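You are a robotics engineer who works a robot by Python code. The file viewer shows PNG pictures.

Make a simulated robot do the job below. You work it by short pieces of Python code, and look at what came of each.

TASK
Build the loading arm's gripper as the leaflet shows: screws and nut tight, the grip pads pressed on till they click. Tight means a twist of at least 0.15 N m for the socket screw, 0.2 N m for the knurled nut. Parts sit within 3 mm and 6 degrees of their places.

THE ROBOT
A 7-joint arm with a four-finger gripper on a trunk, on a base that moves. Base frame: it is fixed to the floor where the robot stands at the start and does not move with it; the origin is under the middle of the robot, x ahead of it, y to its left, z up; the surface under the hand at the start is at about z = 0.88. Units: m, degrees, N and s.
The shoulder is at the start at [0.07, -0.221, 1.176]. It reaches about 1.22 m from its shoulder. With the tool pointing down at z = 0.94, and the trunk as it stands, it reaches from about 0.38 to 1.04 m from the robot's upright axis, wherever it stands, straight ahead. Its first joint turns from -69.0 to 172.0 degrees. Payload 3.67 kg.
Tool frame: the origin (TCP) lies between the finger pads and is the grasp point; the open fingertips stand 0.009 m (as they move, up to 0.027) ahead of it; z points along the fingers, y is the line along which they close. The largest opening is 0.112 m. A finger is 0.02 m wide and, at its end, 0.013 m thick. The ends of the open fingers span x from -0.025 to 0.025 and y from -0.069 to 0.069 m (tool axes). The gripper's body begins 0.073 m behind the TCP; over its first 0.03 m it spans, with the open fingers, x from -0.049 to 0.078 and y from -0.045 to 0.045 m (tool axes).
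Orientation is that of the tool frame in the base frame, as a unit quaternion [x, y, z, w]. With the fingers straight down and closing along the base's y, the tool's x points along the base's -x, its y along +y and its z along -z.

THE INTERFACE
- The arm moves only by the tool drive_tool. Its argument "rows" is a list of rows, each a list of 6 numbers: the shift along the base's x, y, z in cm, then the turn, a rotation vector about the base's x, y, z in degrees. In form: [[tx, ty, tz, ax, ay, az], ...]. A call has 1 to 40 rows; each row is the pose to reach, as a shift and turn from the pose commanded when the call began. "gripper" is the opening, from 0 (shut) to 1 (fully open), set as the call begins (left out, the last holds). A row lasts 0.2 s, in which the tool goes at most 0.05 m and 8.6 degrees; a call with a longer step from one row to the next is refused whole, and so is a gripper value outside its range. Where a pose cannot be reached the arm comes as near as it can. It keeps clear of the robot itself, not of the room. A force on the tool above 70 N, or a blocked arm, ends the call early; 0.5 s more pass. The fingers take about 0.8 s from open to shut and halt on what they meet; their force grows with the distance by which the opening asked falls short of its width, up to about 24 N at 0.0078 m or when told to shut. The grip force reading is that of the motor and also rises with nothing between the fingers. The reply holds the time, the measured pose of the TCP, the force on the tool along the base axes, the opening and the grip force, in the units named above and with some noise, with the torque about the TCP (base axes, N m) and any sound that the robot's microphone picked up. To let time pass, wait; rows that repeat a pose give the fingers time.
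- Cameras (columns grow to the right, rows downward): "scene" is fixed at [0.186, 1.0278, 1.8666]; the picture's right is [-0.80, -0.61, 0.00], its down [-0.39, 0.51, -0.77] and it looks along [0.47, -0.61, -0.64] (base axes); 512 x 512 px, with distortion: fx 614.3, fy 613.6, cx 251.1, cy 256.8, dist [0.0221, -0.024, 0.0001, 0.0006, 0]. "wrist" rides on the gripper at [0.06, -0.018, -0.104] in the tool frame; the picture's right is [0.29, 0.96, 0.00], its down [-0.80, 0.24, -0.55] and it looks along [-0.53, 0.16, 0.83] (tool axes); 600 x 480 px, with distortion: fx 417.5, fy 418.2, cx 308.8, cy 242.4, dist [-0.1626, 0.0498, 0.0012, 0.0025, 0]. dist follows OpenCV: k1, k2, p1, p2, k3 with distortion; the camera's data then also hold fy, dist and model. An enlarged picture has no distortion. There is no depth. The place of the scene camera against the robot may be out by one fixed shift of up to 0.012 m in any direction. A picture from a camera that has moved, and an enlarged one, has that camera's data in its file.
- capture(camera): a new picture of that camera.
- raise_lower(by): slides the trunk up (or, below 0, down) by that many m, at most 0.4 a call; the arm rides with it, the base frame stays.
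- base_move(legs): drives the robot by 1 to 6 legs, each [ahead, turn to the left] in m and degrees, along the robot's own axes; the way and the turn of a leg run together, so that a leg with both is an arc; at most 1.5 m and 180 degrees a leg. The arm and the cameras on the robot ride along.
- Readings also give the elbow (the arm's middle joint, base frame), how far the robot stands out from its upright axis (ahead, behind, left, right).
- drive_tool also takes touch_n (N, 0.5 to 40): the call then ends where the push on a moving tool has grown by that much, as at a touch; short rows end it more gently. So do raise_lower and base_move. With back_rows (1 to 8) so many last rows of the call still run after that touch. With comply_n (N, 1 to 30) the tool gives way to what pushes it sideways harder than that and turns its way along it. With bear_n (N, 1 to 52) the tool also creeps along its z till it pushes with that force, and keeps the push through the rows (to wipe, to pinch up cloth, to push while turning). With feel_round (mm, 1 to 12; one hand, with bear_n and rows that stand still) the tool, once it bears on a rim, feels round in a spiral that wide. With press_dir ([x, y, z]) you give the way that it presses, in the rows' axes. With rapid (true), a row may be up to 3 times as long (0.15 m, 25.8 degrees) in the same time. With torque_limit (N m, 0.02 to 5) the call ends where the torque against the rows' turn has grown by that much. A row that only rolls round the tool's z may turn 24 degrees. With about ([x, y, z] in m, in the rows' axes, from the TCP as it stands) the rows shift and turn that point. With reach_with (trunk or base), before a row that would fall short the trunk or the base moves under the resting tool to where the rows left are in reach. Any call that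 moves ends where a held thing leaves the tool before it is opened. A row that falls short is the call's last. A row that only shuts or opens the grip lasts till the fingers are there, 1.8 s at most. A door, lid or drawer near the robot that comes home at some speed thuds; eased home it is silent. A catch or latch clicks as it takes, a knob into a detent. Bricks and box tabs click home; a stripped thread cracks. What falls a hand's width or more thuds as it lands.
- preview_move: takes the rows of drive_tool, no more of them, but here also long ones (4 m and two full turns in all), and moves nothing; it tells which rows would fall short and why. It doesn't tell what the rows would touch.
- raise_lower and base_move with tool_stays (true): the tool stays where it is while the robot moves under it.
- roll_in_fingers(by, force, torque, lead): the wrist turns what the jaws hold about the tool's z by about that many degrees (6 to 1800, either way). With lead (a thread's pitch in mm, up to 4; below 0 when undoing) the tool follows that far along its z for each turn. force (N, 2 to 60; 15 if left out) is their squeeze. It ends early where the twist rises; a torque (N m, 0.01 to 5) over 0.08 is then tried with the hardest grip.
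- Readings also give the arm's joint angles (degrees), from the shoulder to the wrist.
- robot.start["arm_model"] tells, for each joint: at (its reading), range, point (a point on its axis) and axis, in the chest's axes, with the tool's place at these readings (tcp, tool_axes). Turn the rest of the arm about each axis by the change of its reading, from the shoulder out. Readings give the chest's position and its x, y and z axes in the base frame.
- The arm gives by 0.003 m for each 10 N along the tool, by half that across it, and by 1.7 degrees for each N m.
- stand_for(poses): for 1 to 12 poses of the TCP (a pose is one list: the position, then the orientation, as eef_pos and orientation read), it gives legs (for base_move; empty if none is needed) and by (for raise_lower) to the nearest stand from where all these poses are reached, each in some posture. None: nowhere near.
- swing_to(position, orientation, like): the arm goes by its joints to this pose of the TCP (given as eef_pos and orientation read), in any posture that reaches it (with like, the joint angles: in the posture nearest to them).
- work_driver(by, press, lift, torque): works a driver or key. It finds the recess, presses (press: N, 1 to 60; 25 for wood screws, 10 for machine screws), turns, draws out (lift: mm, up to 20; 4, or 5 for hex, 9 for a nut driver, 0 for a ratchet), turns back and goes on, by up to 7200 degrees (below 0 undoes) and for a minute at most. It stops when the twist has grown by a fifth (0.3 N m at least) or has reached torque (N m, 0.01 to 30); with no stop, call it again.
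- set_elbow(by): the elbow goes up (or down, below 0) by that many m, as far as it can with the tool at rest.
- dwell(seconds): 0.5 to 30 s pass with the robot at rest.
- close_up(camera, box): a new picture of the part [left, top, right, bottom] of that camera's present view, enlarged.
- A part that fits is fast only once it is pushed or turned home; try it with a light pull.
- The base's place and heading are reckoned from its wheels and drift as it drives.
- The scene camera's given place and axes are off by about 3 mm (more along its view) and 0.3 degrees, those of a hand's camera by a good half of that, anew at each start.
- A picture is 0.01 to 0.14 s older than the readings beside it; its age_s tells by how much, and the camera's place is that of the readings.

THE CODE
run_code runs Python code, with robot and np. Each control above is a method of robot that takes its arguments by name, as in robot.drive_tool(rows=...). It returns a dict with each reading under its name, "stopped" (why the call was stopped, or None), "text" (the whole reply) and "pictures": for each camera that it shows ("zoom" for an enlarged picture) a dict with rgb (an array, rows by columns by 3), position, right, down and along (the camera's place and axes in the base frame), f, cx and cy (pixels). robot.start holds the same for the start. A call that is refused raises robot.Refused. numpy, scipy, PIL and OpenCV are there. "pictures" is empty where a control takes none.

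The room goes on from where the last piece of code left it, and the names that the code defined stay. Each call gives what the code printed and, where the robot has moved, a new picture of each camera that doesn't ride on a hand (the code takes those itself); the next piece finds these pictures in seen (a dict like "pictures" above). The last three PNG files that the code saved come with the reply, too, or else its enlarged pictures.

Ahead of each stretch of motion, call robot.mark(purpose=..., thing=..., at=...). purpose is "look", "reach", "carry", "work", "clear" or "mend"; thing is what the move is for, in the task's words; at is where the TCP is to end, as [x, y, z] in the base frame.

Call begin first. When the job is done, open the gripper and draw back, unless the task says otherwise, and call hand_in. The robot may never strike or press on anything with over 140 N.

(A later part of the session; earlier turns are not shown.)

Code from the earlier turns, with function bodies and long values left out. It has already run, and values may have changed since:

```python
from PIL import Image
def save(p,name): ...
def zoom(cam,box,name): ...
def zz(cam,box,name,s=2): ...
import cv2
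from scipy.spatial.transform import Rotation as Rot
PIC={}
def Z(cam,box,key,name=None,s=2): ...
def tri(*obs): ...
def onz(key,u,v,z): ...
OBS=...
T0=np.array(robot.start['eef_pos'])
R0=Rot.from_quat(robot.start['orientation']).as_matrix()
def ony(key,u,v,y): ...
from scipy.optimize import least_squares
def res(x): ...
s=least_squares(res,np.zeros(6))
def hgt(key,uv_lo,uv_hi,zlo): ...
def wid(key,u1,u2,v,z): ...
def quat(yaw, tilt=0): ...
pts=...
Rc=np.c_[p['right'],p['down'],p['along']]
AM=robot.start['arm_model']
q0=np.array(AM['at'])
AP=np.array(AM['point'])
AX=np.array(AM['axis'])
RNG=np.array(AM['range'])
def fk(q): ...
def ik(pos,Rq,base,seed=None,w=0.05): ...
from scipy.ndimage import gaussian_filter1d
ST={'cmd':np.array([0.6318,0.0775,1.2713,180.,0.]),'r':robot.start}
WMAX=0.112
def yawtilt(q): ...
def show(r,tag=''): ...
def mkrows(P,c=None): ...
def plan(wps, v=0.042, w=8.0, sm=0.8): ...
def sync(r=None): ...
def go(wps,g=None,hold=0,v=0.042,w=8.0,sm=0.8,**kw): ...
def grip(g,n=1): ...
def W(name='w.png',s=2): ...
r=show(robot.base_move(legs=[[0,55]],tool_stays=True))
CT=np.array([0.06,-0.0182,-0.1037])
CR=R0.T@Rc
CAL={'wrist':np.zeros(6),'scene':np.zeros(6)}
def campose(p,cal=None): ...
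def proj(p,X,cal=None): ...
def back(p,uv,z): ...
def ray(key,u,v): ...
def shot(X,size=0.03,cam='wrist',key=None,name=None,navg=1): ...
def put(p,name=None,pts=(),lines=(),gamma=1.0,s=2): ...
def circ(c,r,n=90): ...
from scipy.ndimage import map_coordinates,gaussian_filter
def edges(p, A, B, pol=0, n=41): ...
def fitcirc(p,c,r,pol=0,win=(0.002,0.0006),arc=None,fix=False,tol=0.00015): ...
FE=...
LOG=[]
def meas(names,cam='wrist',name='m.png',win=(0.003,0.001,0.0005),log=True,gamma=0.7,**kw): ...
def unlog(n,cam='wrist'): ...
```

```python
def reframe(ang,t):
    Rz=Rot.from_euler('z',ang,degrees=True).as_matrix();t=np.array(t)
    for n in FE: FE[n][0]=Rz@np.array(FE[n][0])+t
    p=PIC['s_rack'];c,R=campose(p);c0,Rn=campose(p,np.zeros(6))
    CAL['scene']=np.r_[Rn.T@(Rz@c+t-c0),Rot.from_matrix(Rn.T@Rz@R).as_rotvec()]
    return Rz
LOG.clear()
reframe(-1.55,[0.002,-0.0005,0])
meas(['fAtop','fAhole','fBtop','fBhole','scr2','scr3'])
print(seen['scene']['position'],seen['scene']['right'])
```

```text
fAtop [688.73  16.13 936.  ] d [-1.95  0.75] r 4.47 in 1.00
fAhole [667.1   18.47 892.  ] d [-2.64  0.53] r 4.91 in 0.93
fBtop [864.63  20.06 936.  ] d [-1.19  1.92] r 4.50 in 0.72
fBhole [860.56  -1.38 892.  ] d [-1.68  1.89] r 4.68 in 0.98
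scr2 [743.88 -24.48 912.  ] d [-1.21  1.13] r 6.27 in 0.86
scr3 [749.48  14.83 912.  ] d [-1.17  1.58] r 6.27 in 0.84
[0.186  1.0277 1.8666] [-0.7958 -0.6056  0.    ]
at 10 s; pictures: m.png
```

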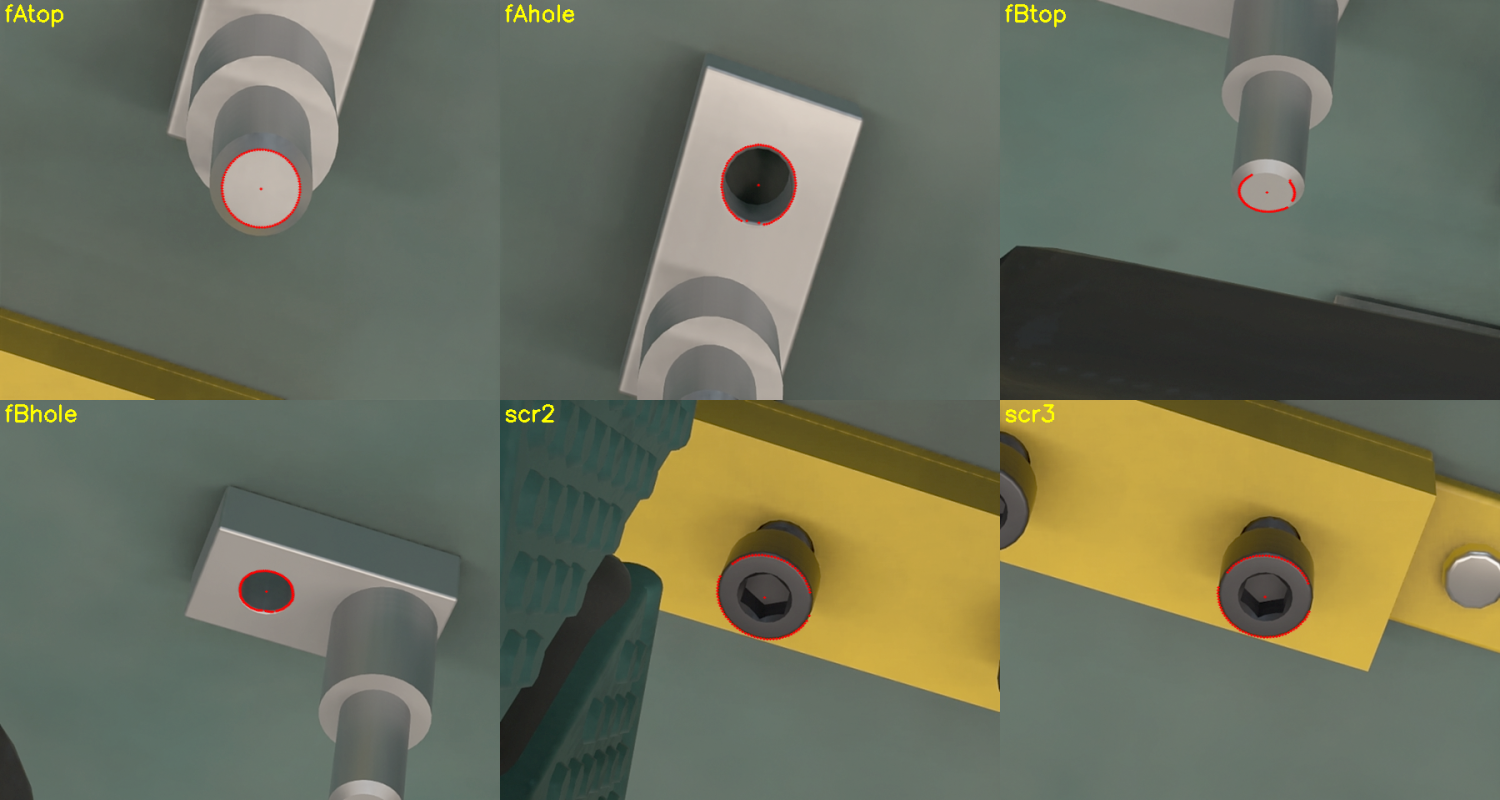

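```python
CAL['scene']=np.zeros(6)
p=PIC['s_rack'];c0,Rn=campose(p);Rz=Rot.from_euler('z',-1.45,degrees=True).as_matrix()
cc=Rz@(c0+s.x[:3])+[0.0006,0,0];RR=Rz@Rot.from_rotvec(s.x[3:]).as_matrix()@Rn
CAL['scene']=np.r_[Rn.T@(cc-c0),Rot.from_matrix(Rn.T@RR).as_rotvec()]
for n in ('fAtop','fBtop','fCtop'): FE[n][1]=0.0045;FE[n][2]=0
for n in ('scr1','scr2','scr3'): FE[n][1]=0.0062
S0={k:o[1] for k,o in OBS.items() if k in FE};S0['fChole']=('s_key',791,906);S0['nut']=('s_star',572,143)
for n,o in S0.items(): FE[n][0]=onz(*o,FE[n][0][2])
meas(['fAtop','fAhole','fBtop','fBhole','fCtop','fChole','scr1','scr2','scr3'],cam='scene',name='a.png',win=(0.0006,0.0005))
meas(['sleeve','stud','hR','hL','hF','nut'],cam='scene',name='b.png',win=(0.0007,0.0005))
Z('wrist',[180,60,480,300],'w_f70','c.png')
```

```text
fAtop [690.04  17.84 936.  ] d [-0.12 -0.5 ] r 4.47 in 0.90
fAhole [667.98  20.66 892.  ] d [-0.14  0.37] r 4.67 in 1.00
fBtop [866.98  21.32 936.  ] d [ 0.51 -0.36] r 4.49 in 0.87
fBhole [862.29   0.27 892.  ] d [-0.12  0.57] r 4.60 in 0.89
fCtop [ 924.79 -118.18  936.  ] d [ 0.11 -0.53] r 4.49 in 0.86
fChole [ 916.94 -138.3   892.  ] d [-0.22  0.19] r 4.57 in 0.84
scr1 [739.23 -61.89 912.  ] d [-0.19  0.21] r 6.46 in 0.82
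scr2 [745.19 -22.57 912.  ] d [-0.06  0.34] r 6.47 in 0.83
scr3 [750.76  16.87 912.  ] d [0.01 0.28] r 6.43 in 0.84
sleeve [708.75 130.02 914.  ] d [-0.33  0.4 ] r 10.82 in 0.72
stud [ 851.24  164.94 1027.  ] d [ 0.51 -0.33] r 3.06 in 0.58
hR [828.71 138.8  987.  ] d [-0.42  0.54] r 4.21 in 0.89
hL [837.38 198.32 987.  ] d [-0.23  0.46] r 4.24 in 1.00
hF [884.95 161.03 987.  ] d [-0.15  0.25] r 4.24 in 0.99
nut [912.78 366.25 894.  ] d [0.1  0.09] r 12.95 in 0.72
at 10 s; pictures: a.png, b.png, c.png
```

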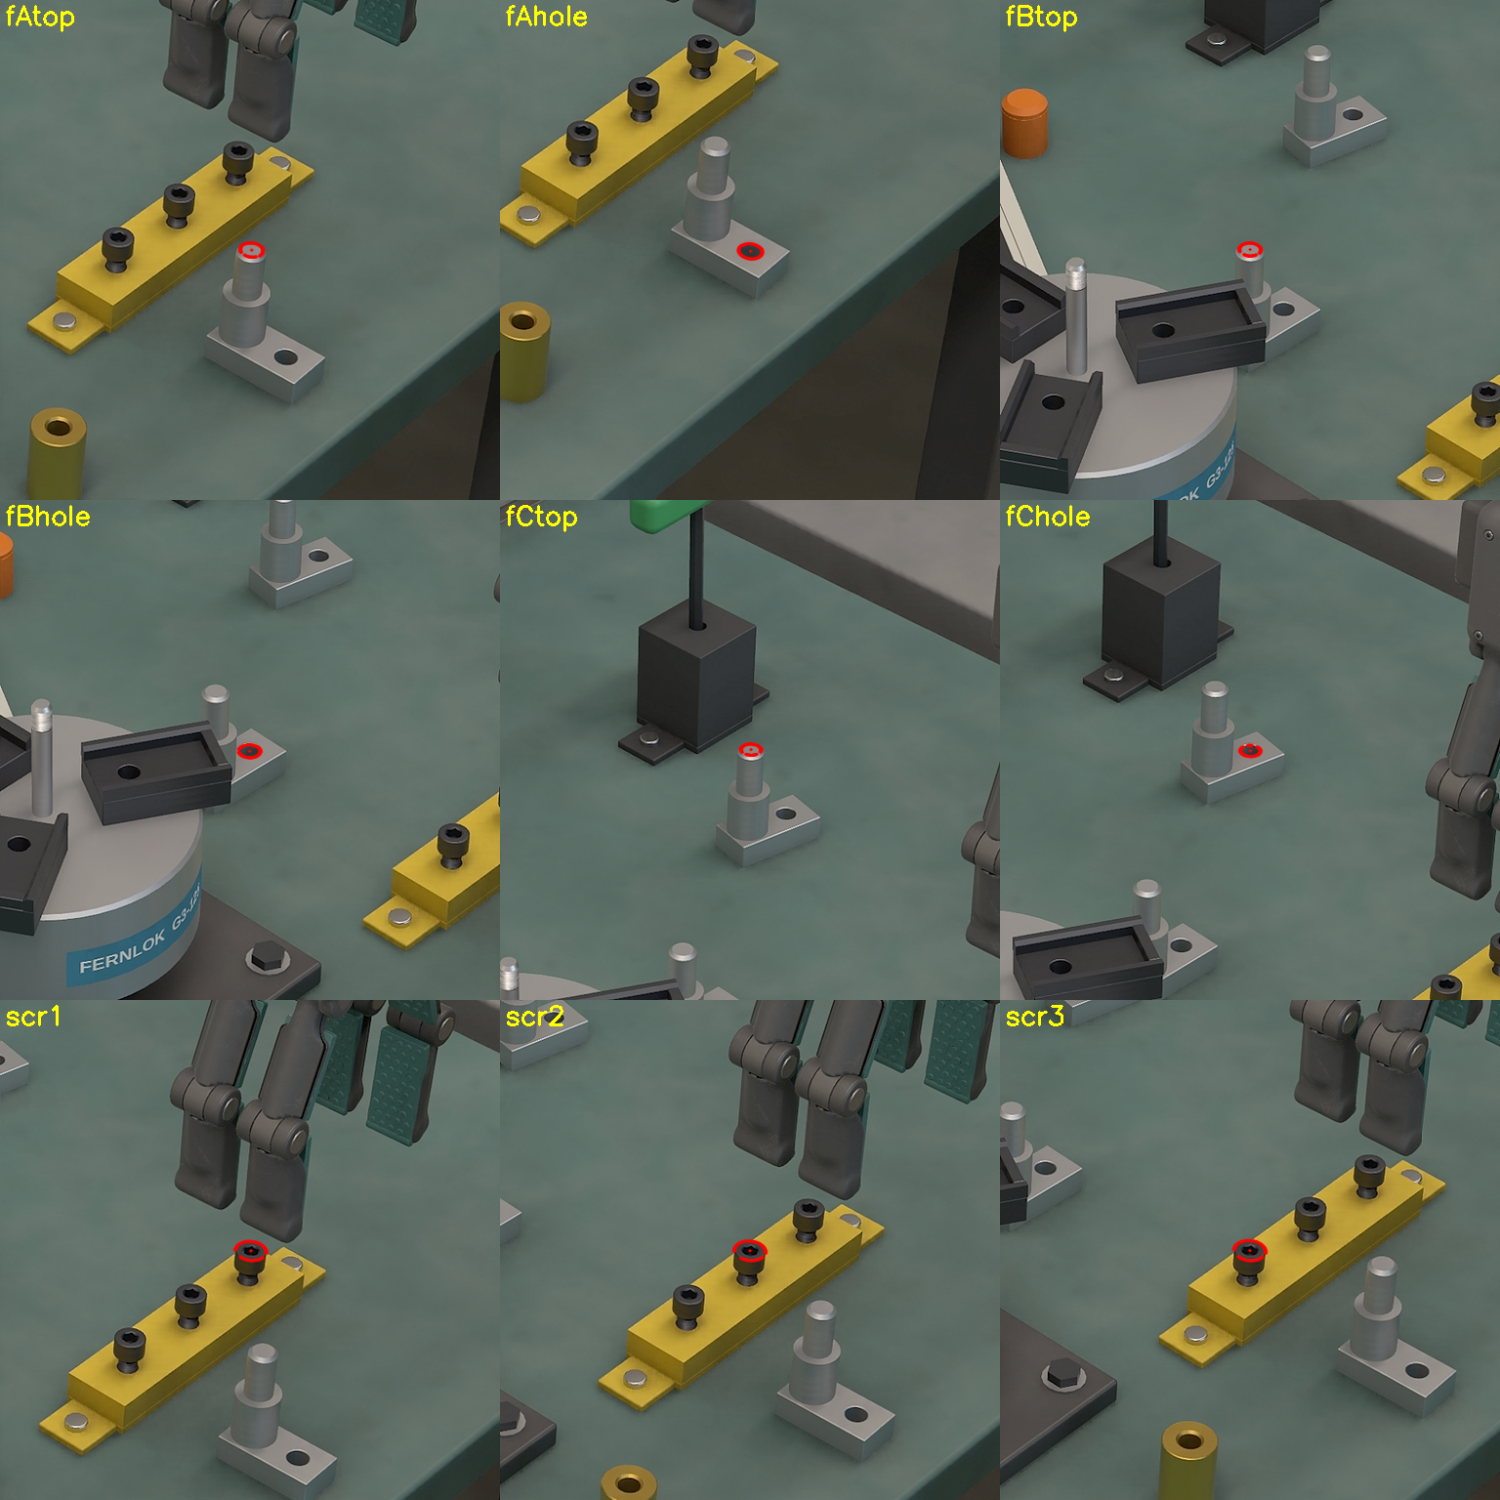

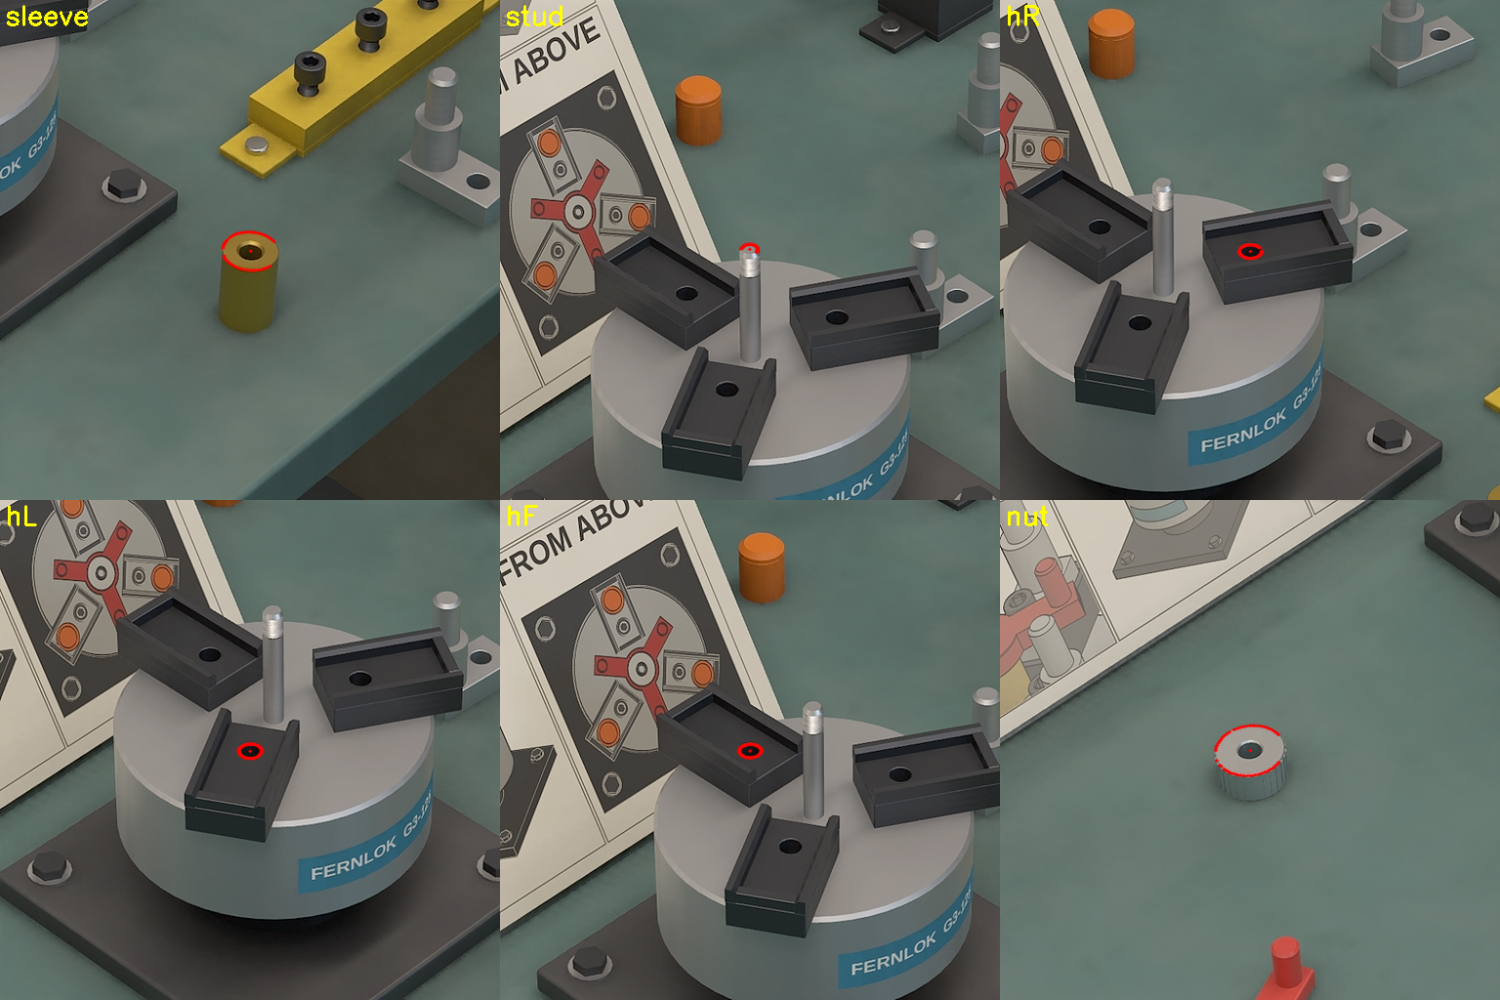

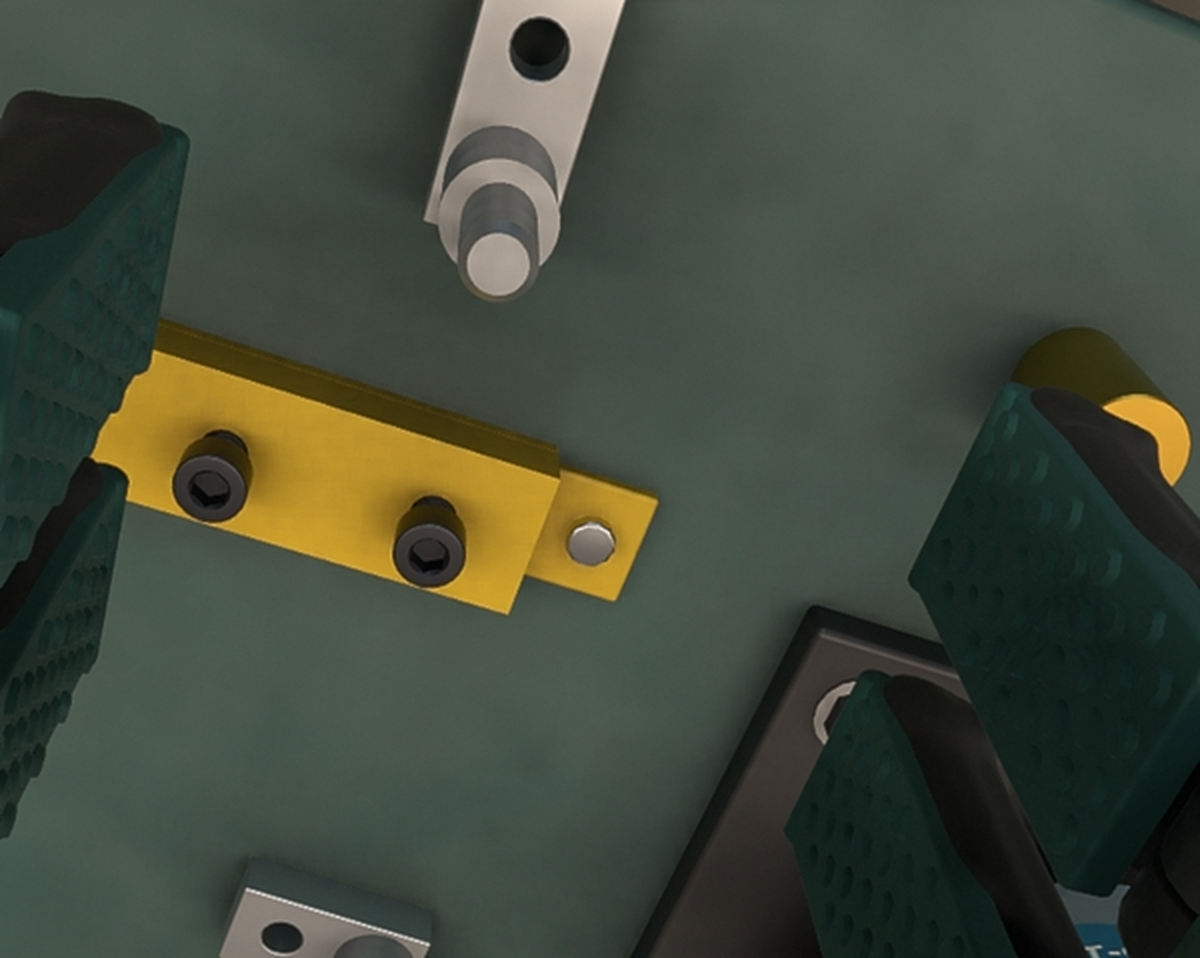

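```python
unlog('stud','scene')
U,_,V=np.linalg.svd(CR);CR=U@V
TIPS=[('w_fl',-1,0,[(613,172),(598,408),(592,515),(581,702)]),('w_fr',1,0,[(668,85),(559,262),(501,350),(413,494)]),
      ('w_f70',-1,1,[(189,140),(149,368),(128,478),(96,664)]),('w_f70',1,1,[(1003,387),(909,579),(860,677),(785,831)])]
HO=[0.0559,0.0349]
def tipres(cal,x):
    out=[]
    for key,sg,k,uvs in TIPS:
        p=PIC[key];c=CT+CR@cal[:3];R=CR@Rot.from_rotvec(cal[3:]).as_matrix()
        for xx,uv in zip((x[0],x[1],-x[1],-x[0]),uvs):
            Y=(np.array([xx,sg*(HO[k]+x[2]),x[3+k]])-c)@R
            out+=[(p['cx']+p['f']*Y[0]/Y[2]-((uv[0]+.5)/2-.5))/1.0,(p['cy']+p['f']*Y[1]/Y[2]-((uv[1]+.5)/2-.5))/1.5]
    return np.r_[out,x[2]/0.0005,(x[3]-0.009)/0.0006]
s2=least_squares(lambda x:np.r_[tipres(x[:6],x[6:]),x[:3]/0.002,x[3:6]/0.003],np.r_[np.zeros(6),0.0245,0.0055,0,0.009,0.023],x_scale=1e-3)
print(CR@s2.x[:3]*1e3,np.degrees(CR@s2.x[3:6]),s2.x[6:]*1e3);print(s2.fun)
CAL['wrist']=s2.x[:6].copy();TIPX=s2.x[6:].copy()
for l in LOG:
    if l['p']['cam']=='wrist': print(l['n'],back(l['p'],l['uv'],l['z'])*1e3)
def toolpose(p):
    c,R=campose(p,np.zeros(6));Rt=R@CR.T;return c-Rt@CT,Rt
print(toolpose(PIC['w_f70']))
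```

```text
[ 0.1472 -0.8469 -1.0198] [ 0.047   0.0159 -0.0046] [24.5355  5.3115 -0.1182  9.0918 23.0274]
[ 0.4389  0.0929  0.4438 -0.5155 -0.1687  1.4407 -0.4343 -0.8462  1.2755 -0.6675 -0.706   0.1234  0.5709  0.1375 -0.3681 -0.2904 -0.0649  0.3906 -0.4755
  0.3222  0.0316  0.8316 -0.1319 -1.037   0.0195  0.0275 -0.5876  0.3418  0.3826 -0.5375 -0.489  -0.0332 -0.2365  0.153  -0.3841  0.122  -0.5313  0.1673
 -0.1812 -0.1525]
fAtop [[688.716   15.1727 936.    ]]
fAhole [[666.9427  17.4813 892.    ]]
fBtop [[865.3077  19.1357 936.    ]]
fBhole [[861.0631  -2.4245 892.    ]]
scr2 [[744.0588 -25.6135 912.    ]]
scr3 [[749.6519  13.8556 912.    ]]
(array([0.6813, 0.0171, 1.0588]), array([[-0.9949,  0.1005,  0.0014],
       [ 0.1005,  0.9949,  0.0009],
       [-0.0013,  0.001 , -1.    ]]))
at 10 s; pictures: none, as the robot has not moved
```

```python
POSES=[]
def here():
    p=robot.capture(camera='wrist')['pictures']['wrist'];p['cam']='wrist';t,R=toolpose(p);r=ST['r']
    if not POSES or POSES[-1][0]!=r['t']: POSES.append((r['t'],np.array(r['eef_pos']),np.array(r['orientation']),t,R))
    print('  here',np.round(t*1e3,2),'yaw %.2f'%(np.degrees(np.arctan2(R[0,1],-R[1,1]))%360),'z',R[:,2],'minus cmd',np.round((t-ST['cmd'][:3])*1e3,2),'age',p['age_s'])
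    return t,R
t,R=here();ST['cmd']=np.r_[t,174.23,0]
robot.mark(purpose='reach',thing='first finger of the gripper',at=[0.6887,0.0152,0.924])
go([[0.6887,0.0152,0.98,173.95,0],[0.6887,0.0152,0.924,173.95,0,0.02]],g=0.038,hold=1)
here();W('a.png');meas(['fAhole','fAtop'],name='b.png')
```

```text
here [ 681.27   17.07 1058.8 ] yaw 174.23 z [ 0.0014  0.0009 -1.    ] minus cmd [-0.43 -0.33  0.6 ] age 0.037
 t 12.7 pos [0.6896 0.0169 0.9234] yaw 174.16 z [ 0.0021  0.0019 -1.    ] F [-0.1, 0.2, 0.0] T [0.0, -0.03, 0.01] open 0.0375 grip 0.0 stop None
    joint angles: [155.4, 21.7, -37.2, 131.4, -2.4, -16.2, 19.2] | joints allow a turn about the tool's z of: [220.0, -240.0]
  here [689.96  15.86 925.47] yaw 174.07 z [ 0.0019  0.0045 -1.    ] minus cmd [1.26 0.66 1.47] age 0.047
fAhole [667.87  18.45 892.  ] d [-0.25 -1.84] r 4.95 in 0.94
fAtop [690.06  15.99 936.  ] d [-0.1  -2.35] r 4.53 in 0.84
at 13 s; pictures: scene, a.png, b.png
```

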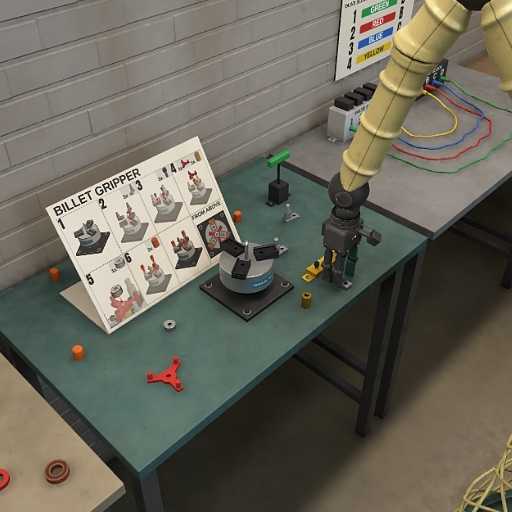

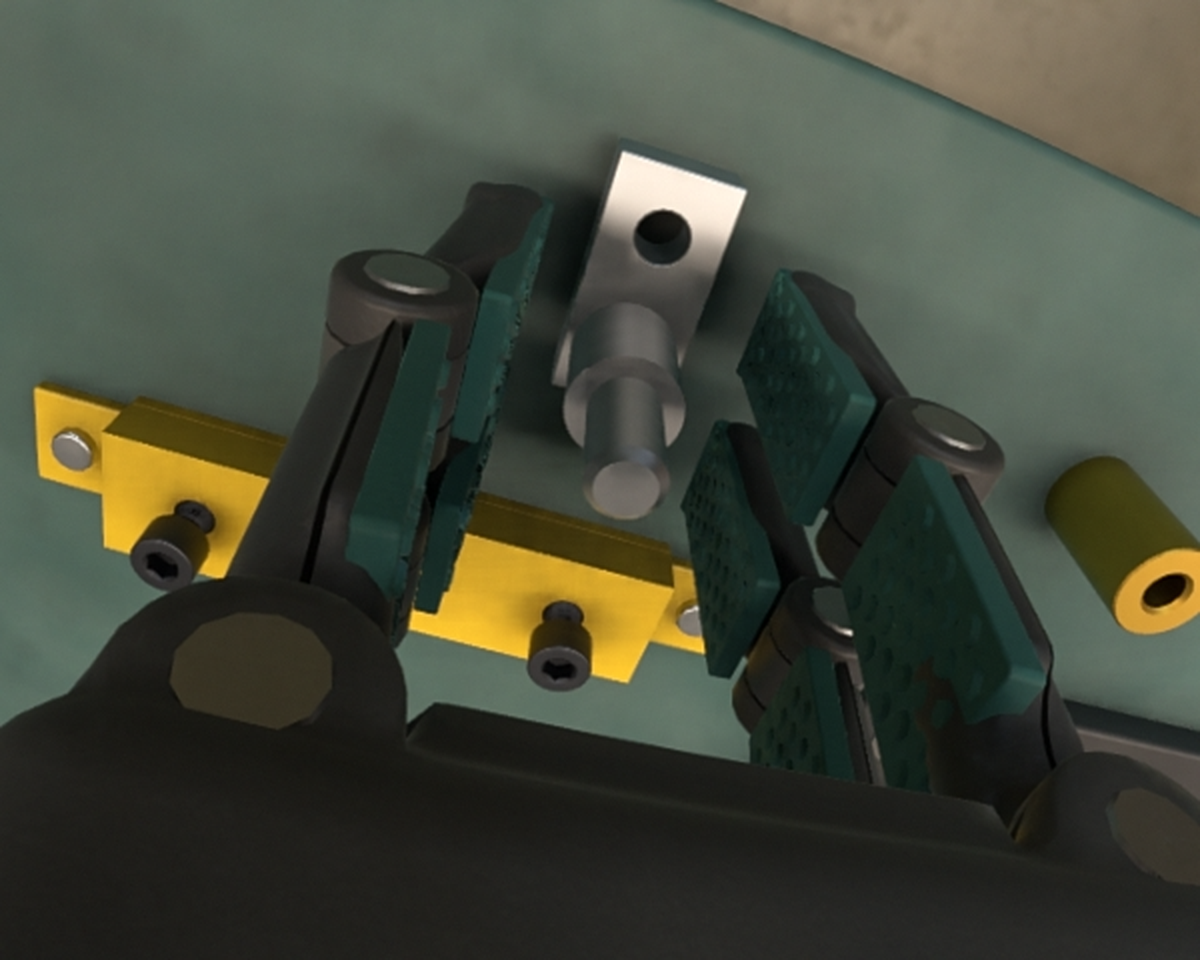

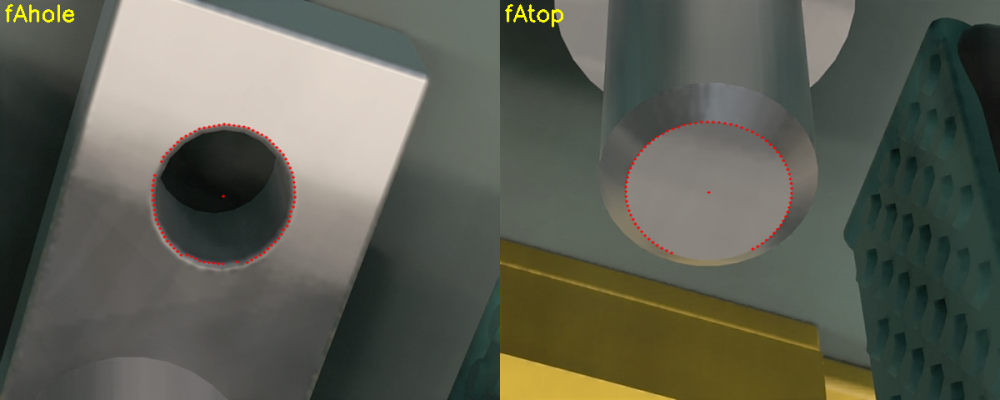

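```python
POSES.pop();here();here()
meas(['fAhole','fAtop','scr1','scr3','sleeve'],name='b.png')
here()
def trin(n,cam='wrist'):
    return tri(*[({**l['p'],'s':1},*l['uv']) for l in LOG if l['n']==n and (cam is None or l['p']['cam']==cam)])
for n in ('fAhole','fAtop','scr3'): print(n,trin(n))
```

```text
here [689.96  15.86 925.47] yaw 174.07 z [ 0.0019  0.0045 -1.    ] minus cmd [1.26 0.66 1.47] age 0.047
  here [689.96  15.86 925.47] yaw 174.07 z [ 0.0019  0.0045 -1.    ] minus cmd [1.26 0.66 1.47] age 0.047
fAhole [667.87  18.45 892.  ] d [-0.25 -1.84] r 4.94 in 0.93
fAtop [690.06  15.99 936.  ] d [-0.1  -2.35] r 4.53 in 0.84
scr1 [739.83 -64.86 912.  ] d [ 0.42 -2.76] r 6.37 in 0.68
scr3 [751.4   14.59 912.  ] d [ 0.65 -1.99] r 6.37 in 0.86
sleeve [709.24 129.08 914.  ] d [ 0.16 -0.54] r 10.70 in 0.74
  here [689.96  15.86 925.47] yaw 174.07 z [ 0.0019  0.0045 -1.    ] minus cmd [1.26 0.66 1.47] age 0.047
fAhole (array([0.6651, 0.0172, 0.9018]), array([0.1911, 0.1911]))
fAtop (array([0.6874, 0.0152, 0.9401]), array([0.227, 0.227]))
scr3 (array([0.7478, 0.014 , 0.9154]), array([0.2647, 0.2647]))
at 13 s; pictures: b.png
```

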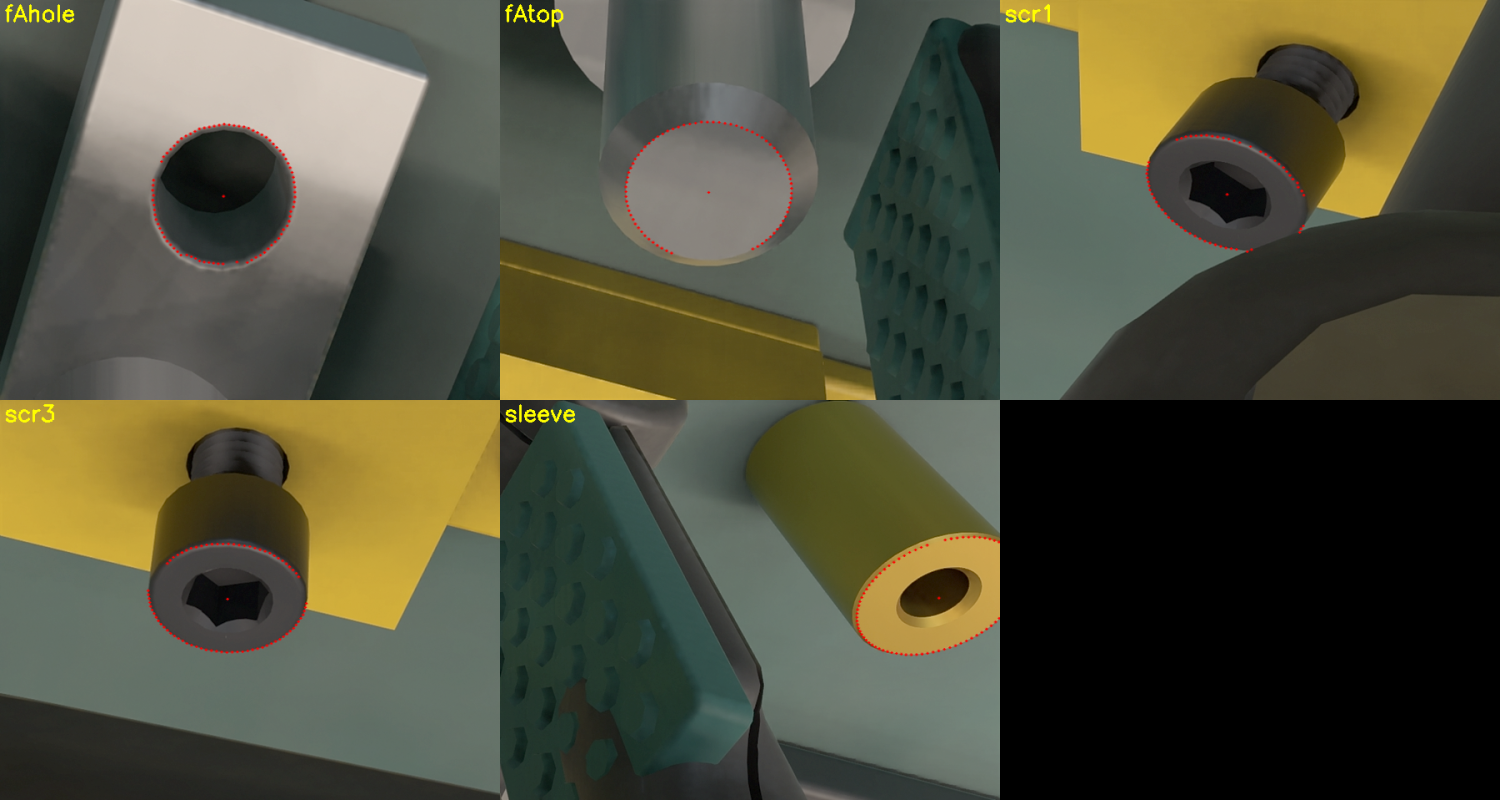

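```python
grip(0.0,1)
t,R=here();W('a.png')
```

```text
grip t 13.2 pos [0.6901 0.0165 0.9238] yaw 173.81 z [-0.0017  0.0061 -1.    ] F [0.3, -0.1, -0.1] T [-0.04, 0.0, 0.01] open 0.0157 grip 23.9 stop None
    mean force: [0.27, -0.1, 0.49] | joint angles: [155.4, 21.7, -37.2, 131.3, -2.3, -16.3, 19.4] | joints allow a turn about the tool's z of: [220.0, -240.0]
  here [690.12  14.43 924.15] yaw 173.80 z [ 0.0001  0.004  -1.    ] minus cmd [ 1.42 -0.77  0.15] age 0.032
at 13 s; pictures: scene, a.png
```

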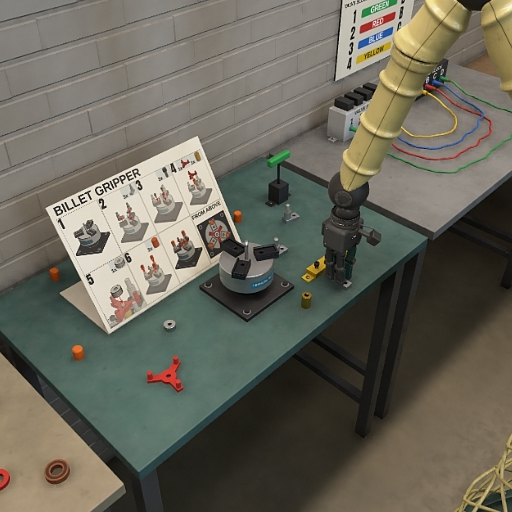

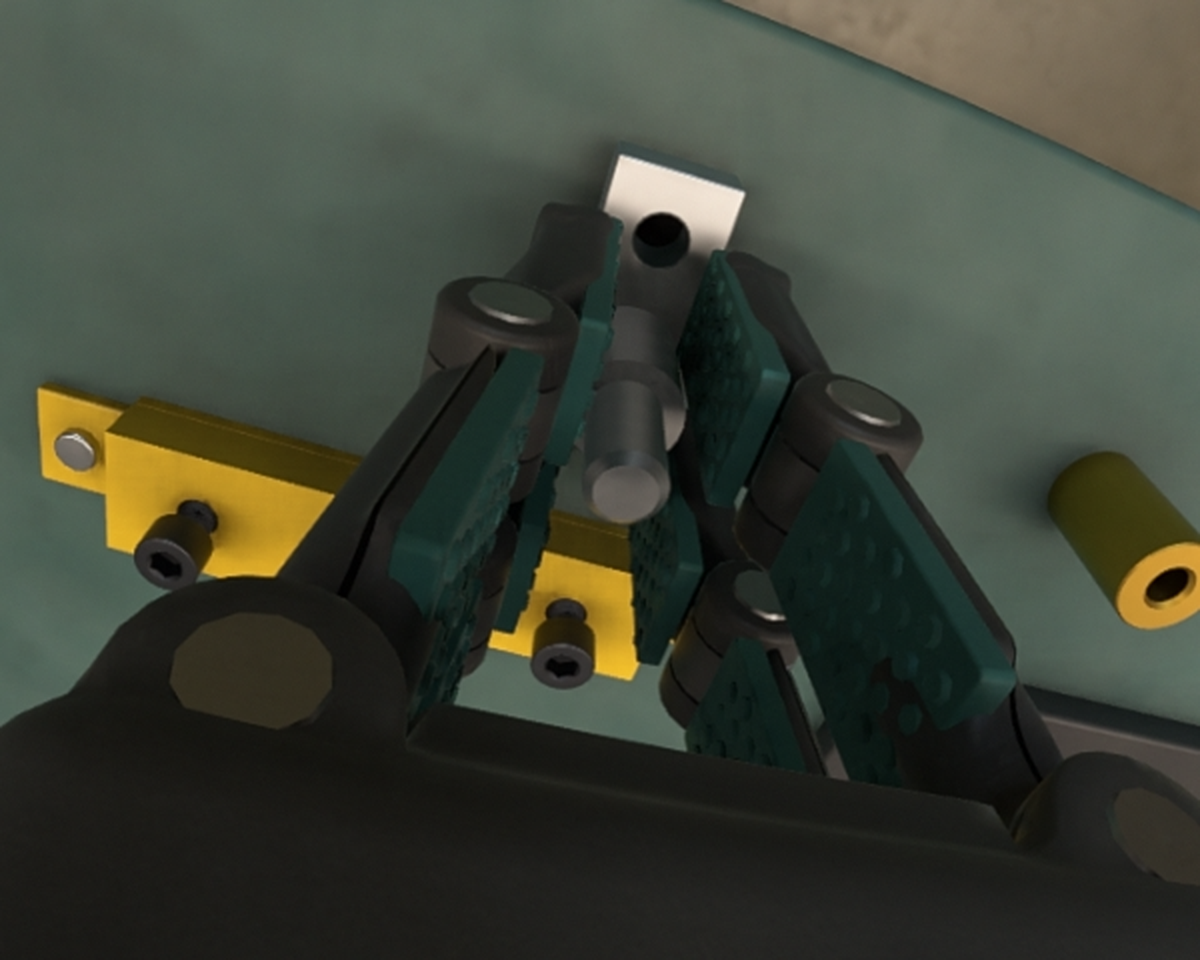

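```python
_shot=shot
def shot(X,size=0.03,cam='wrist',key=None,name=None,navg=1):
    p=_shot(X,size,cam,key,name,navg)
    if cam=='wrist': rel(p)
    return p
def rel(p):
    # pose the picture at the commanded TCP, with the mean of the two attitude readings
    t,R=toolpose(p);r=ST['r'];p['tmeas']=(t+np.array(r['eef_pos']))/2
    Rm=Rot.concatenate([Rot.from_matrix(R),Rot.from_quat(r['orientation']),quat(*ST['cmd'][3:5])]).mean(weights=[1,1,0.7]).as_matrix()
    C=Rm@CR;p['position']=ST['cmd'][:3]+Rm@CT;p['right'],p['down'],p['along']=C.T;p['tcmd']=ST['cmd'].copy()
    return p
def intool(p,X):
    t,R=toolpose(p);return (np.array(X)-t)@R
def fromtool(v): return ST['cmd'][:3]+quat(*ST['cmd'][3:5]).apply(v)
def last(n): 
    l=[l for l in LOG if l['n']==n][-1];return back(l['p'],l['uv'],l['z'])[0],l
FE['h_hole']=[fromtool([0.022,0,0.032]),0.0048,1];FE['h_top']=[fromtool([0,0,-0.012]),0.0045,0]
meas(['h_hole','h_top','scr1','scr3'],name='b.png',win=(0.0015,0.0008,0.0005))
for n in ('h_hole','h_top'): X,l=last(n);print(n,intool(l['p'],X)*1e3)
hs={n:FE[n][0] for n in ('hR','hL','hF')};hs={n:last(n)[0] for n in hs};C=np.mean(list(hs.values()),0);print(C)
for n,h in hs.items(): print(n,np.degrees(np.arctan2(*(h-C)[1::-1])),np.linalg.norm(h-C))
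```

```text
h_hole [666.66  17.61 892.  ] d [-0.16  0.09] r 4.90 in 0.88
h_top [688.57  15.25 936.  ] d [-0.13  0.05] r 4.49 in 0.89
scr1 [736.38 -64.19 912.  ] d [-3.03 -2.09] r 6.21 in 0.66
scr3 [747.57  14.09 912.  ] d [-3.18 -2.5 ] r 6.25 in 0.82
h_hole [22.1415 -0.0858 32.0219]
h_top [  0.1474   0.0811 -11.9996]
[0.8503 0.166  0.987 ]
hR -128.4464275882273 0.0347968982322429
hL 111.89324807038048 0.03478273734453511
hF -8.256530096212432 0.03496828456265859
at 13 s; pictures: b.png
```

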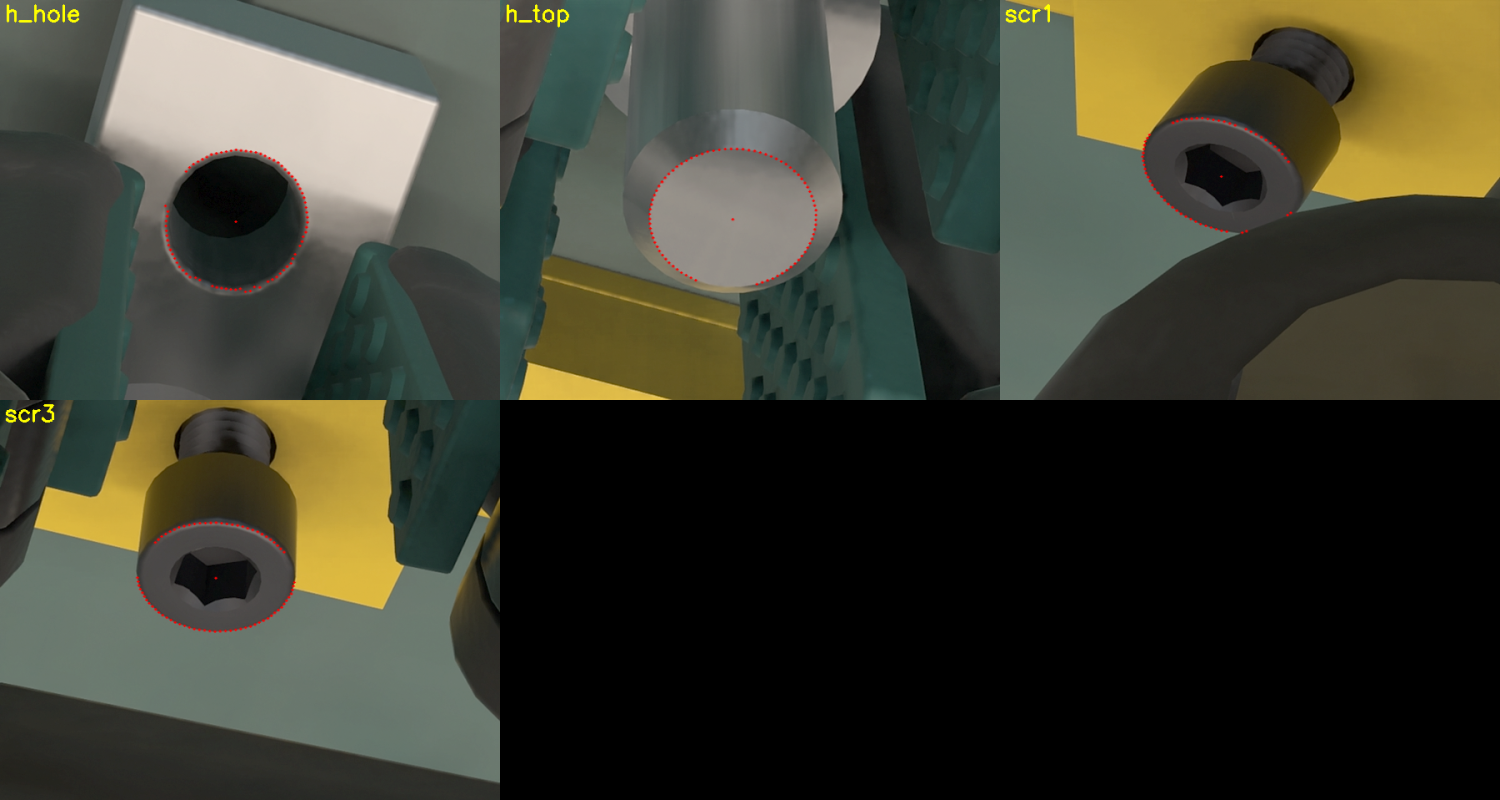

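```python
for n in hs: FE[n][0]=hs[n]-[0.0015,0.0023,0]
FE['stud'][0]=np.r_[C[:2]-[0.0015,0.0023],1.027]
robot.mark(purpose='carry',thing='first finger into the far slide',at=[0.905,0.1555,1.031])
go([[0.6887,0.0152,0.975,173.95,0,0.03],[0.78,0.04,1.07,173,0],[0.869,0.080,1.09,171.75,0]],hold=2)
here();W('a.png');meas(['hR','hL','hF','stud'],name='b.png',gamma=0.5)
```

```text
t 16.1 pos [0.8706 0.0805 1.0894] yaw 171.62 z [ 0.0021  0.0018 -1.    ] F [-0.5, -0.4, -0.2] T [0.04, -0.03, -0.02] open 0.0157 grip 24.0 stop None
    mean force: [0.12, 0.18, -0.72] | joint angles: [156.5, 18.8, -35.4, 102.7, -0.7, -47.4, 22.4] | joints allow a turn about the tool's z of: [200.0, -220.0]
  here [ 871.39   80.27 1090.53] yaw 171.67 z [ 0.0018  0.0015 -1.    ] minus cmd [2.39 0.27 0.53] age 0.04
hR [828.18 132.3  987.  ] d [ 0.97 -4.2 ] r 4.59 in 0.97
hL [836.6 191.  987. ] d [ 0.72 -5.03] r 4.57 in 0.92
hF [883.16 154.36 987.  ] d [-0.29 -4.36] r 4.55 in 0.91
stud [ 849.46  159.3  1027.  ] d [ 0.61 -4.45] r 2.93 in 1.00
at 16 s; pictures: scene, a.png, b.png
```

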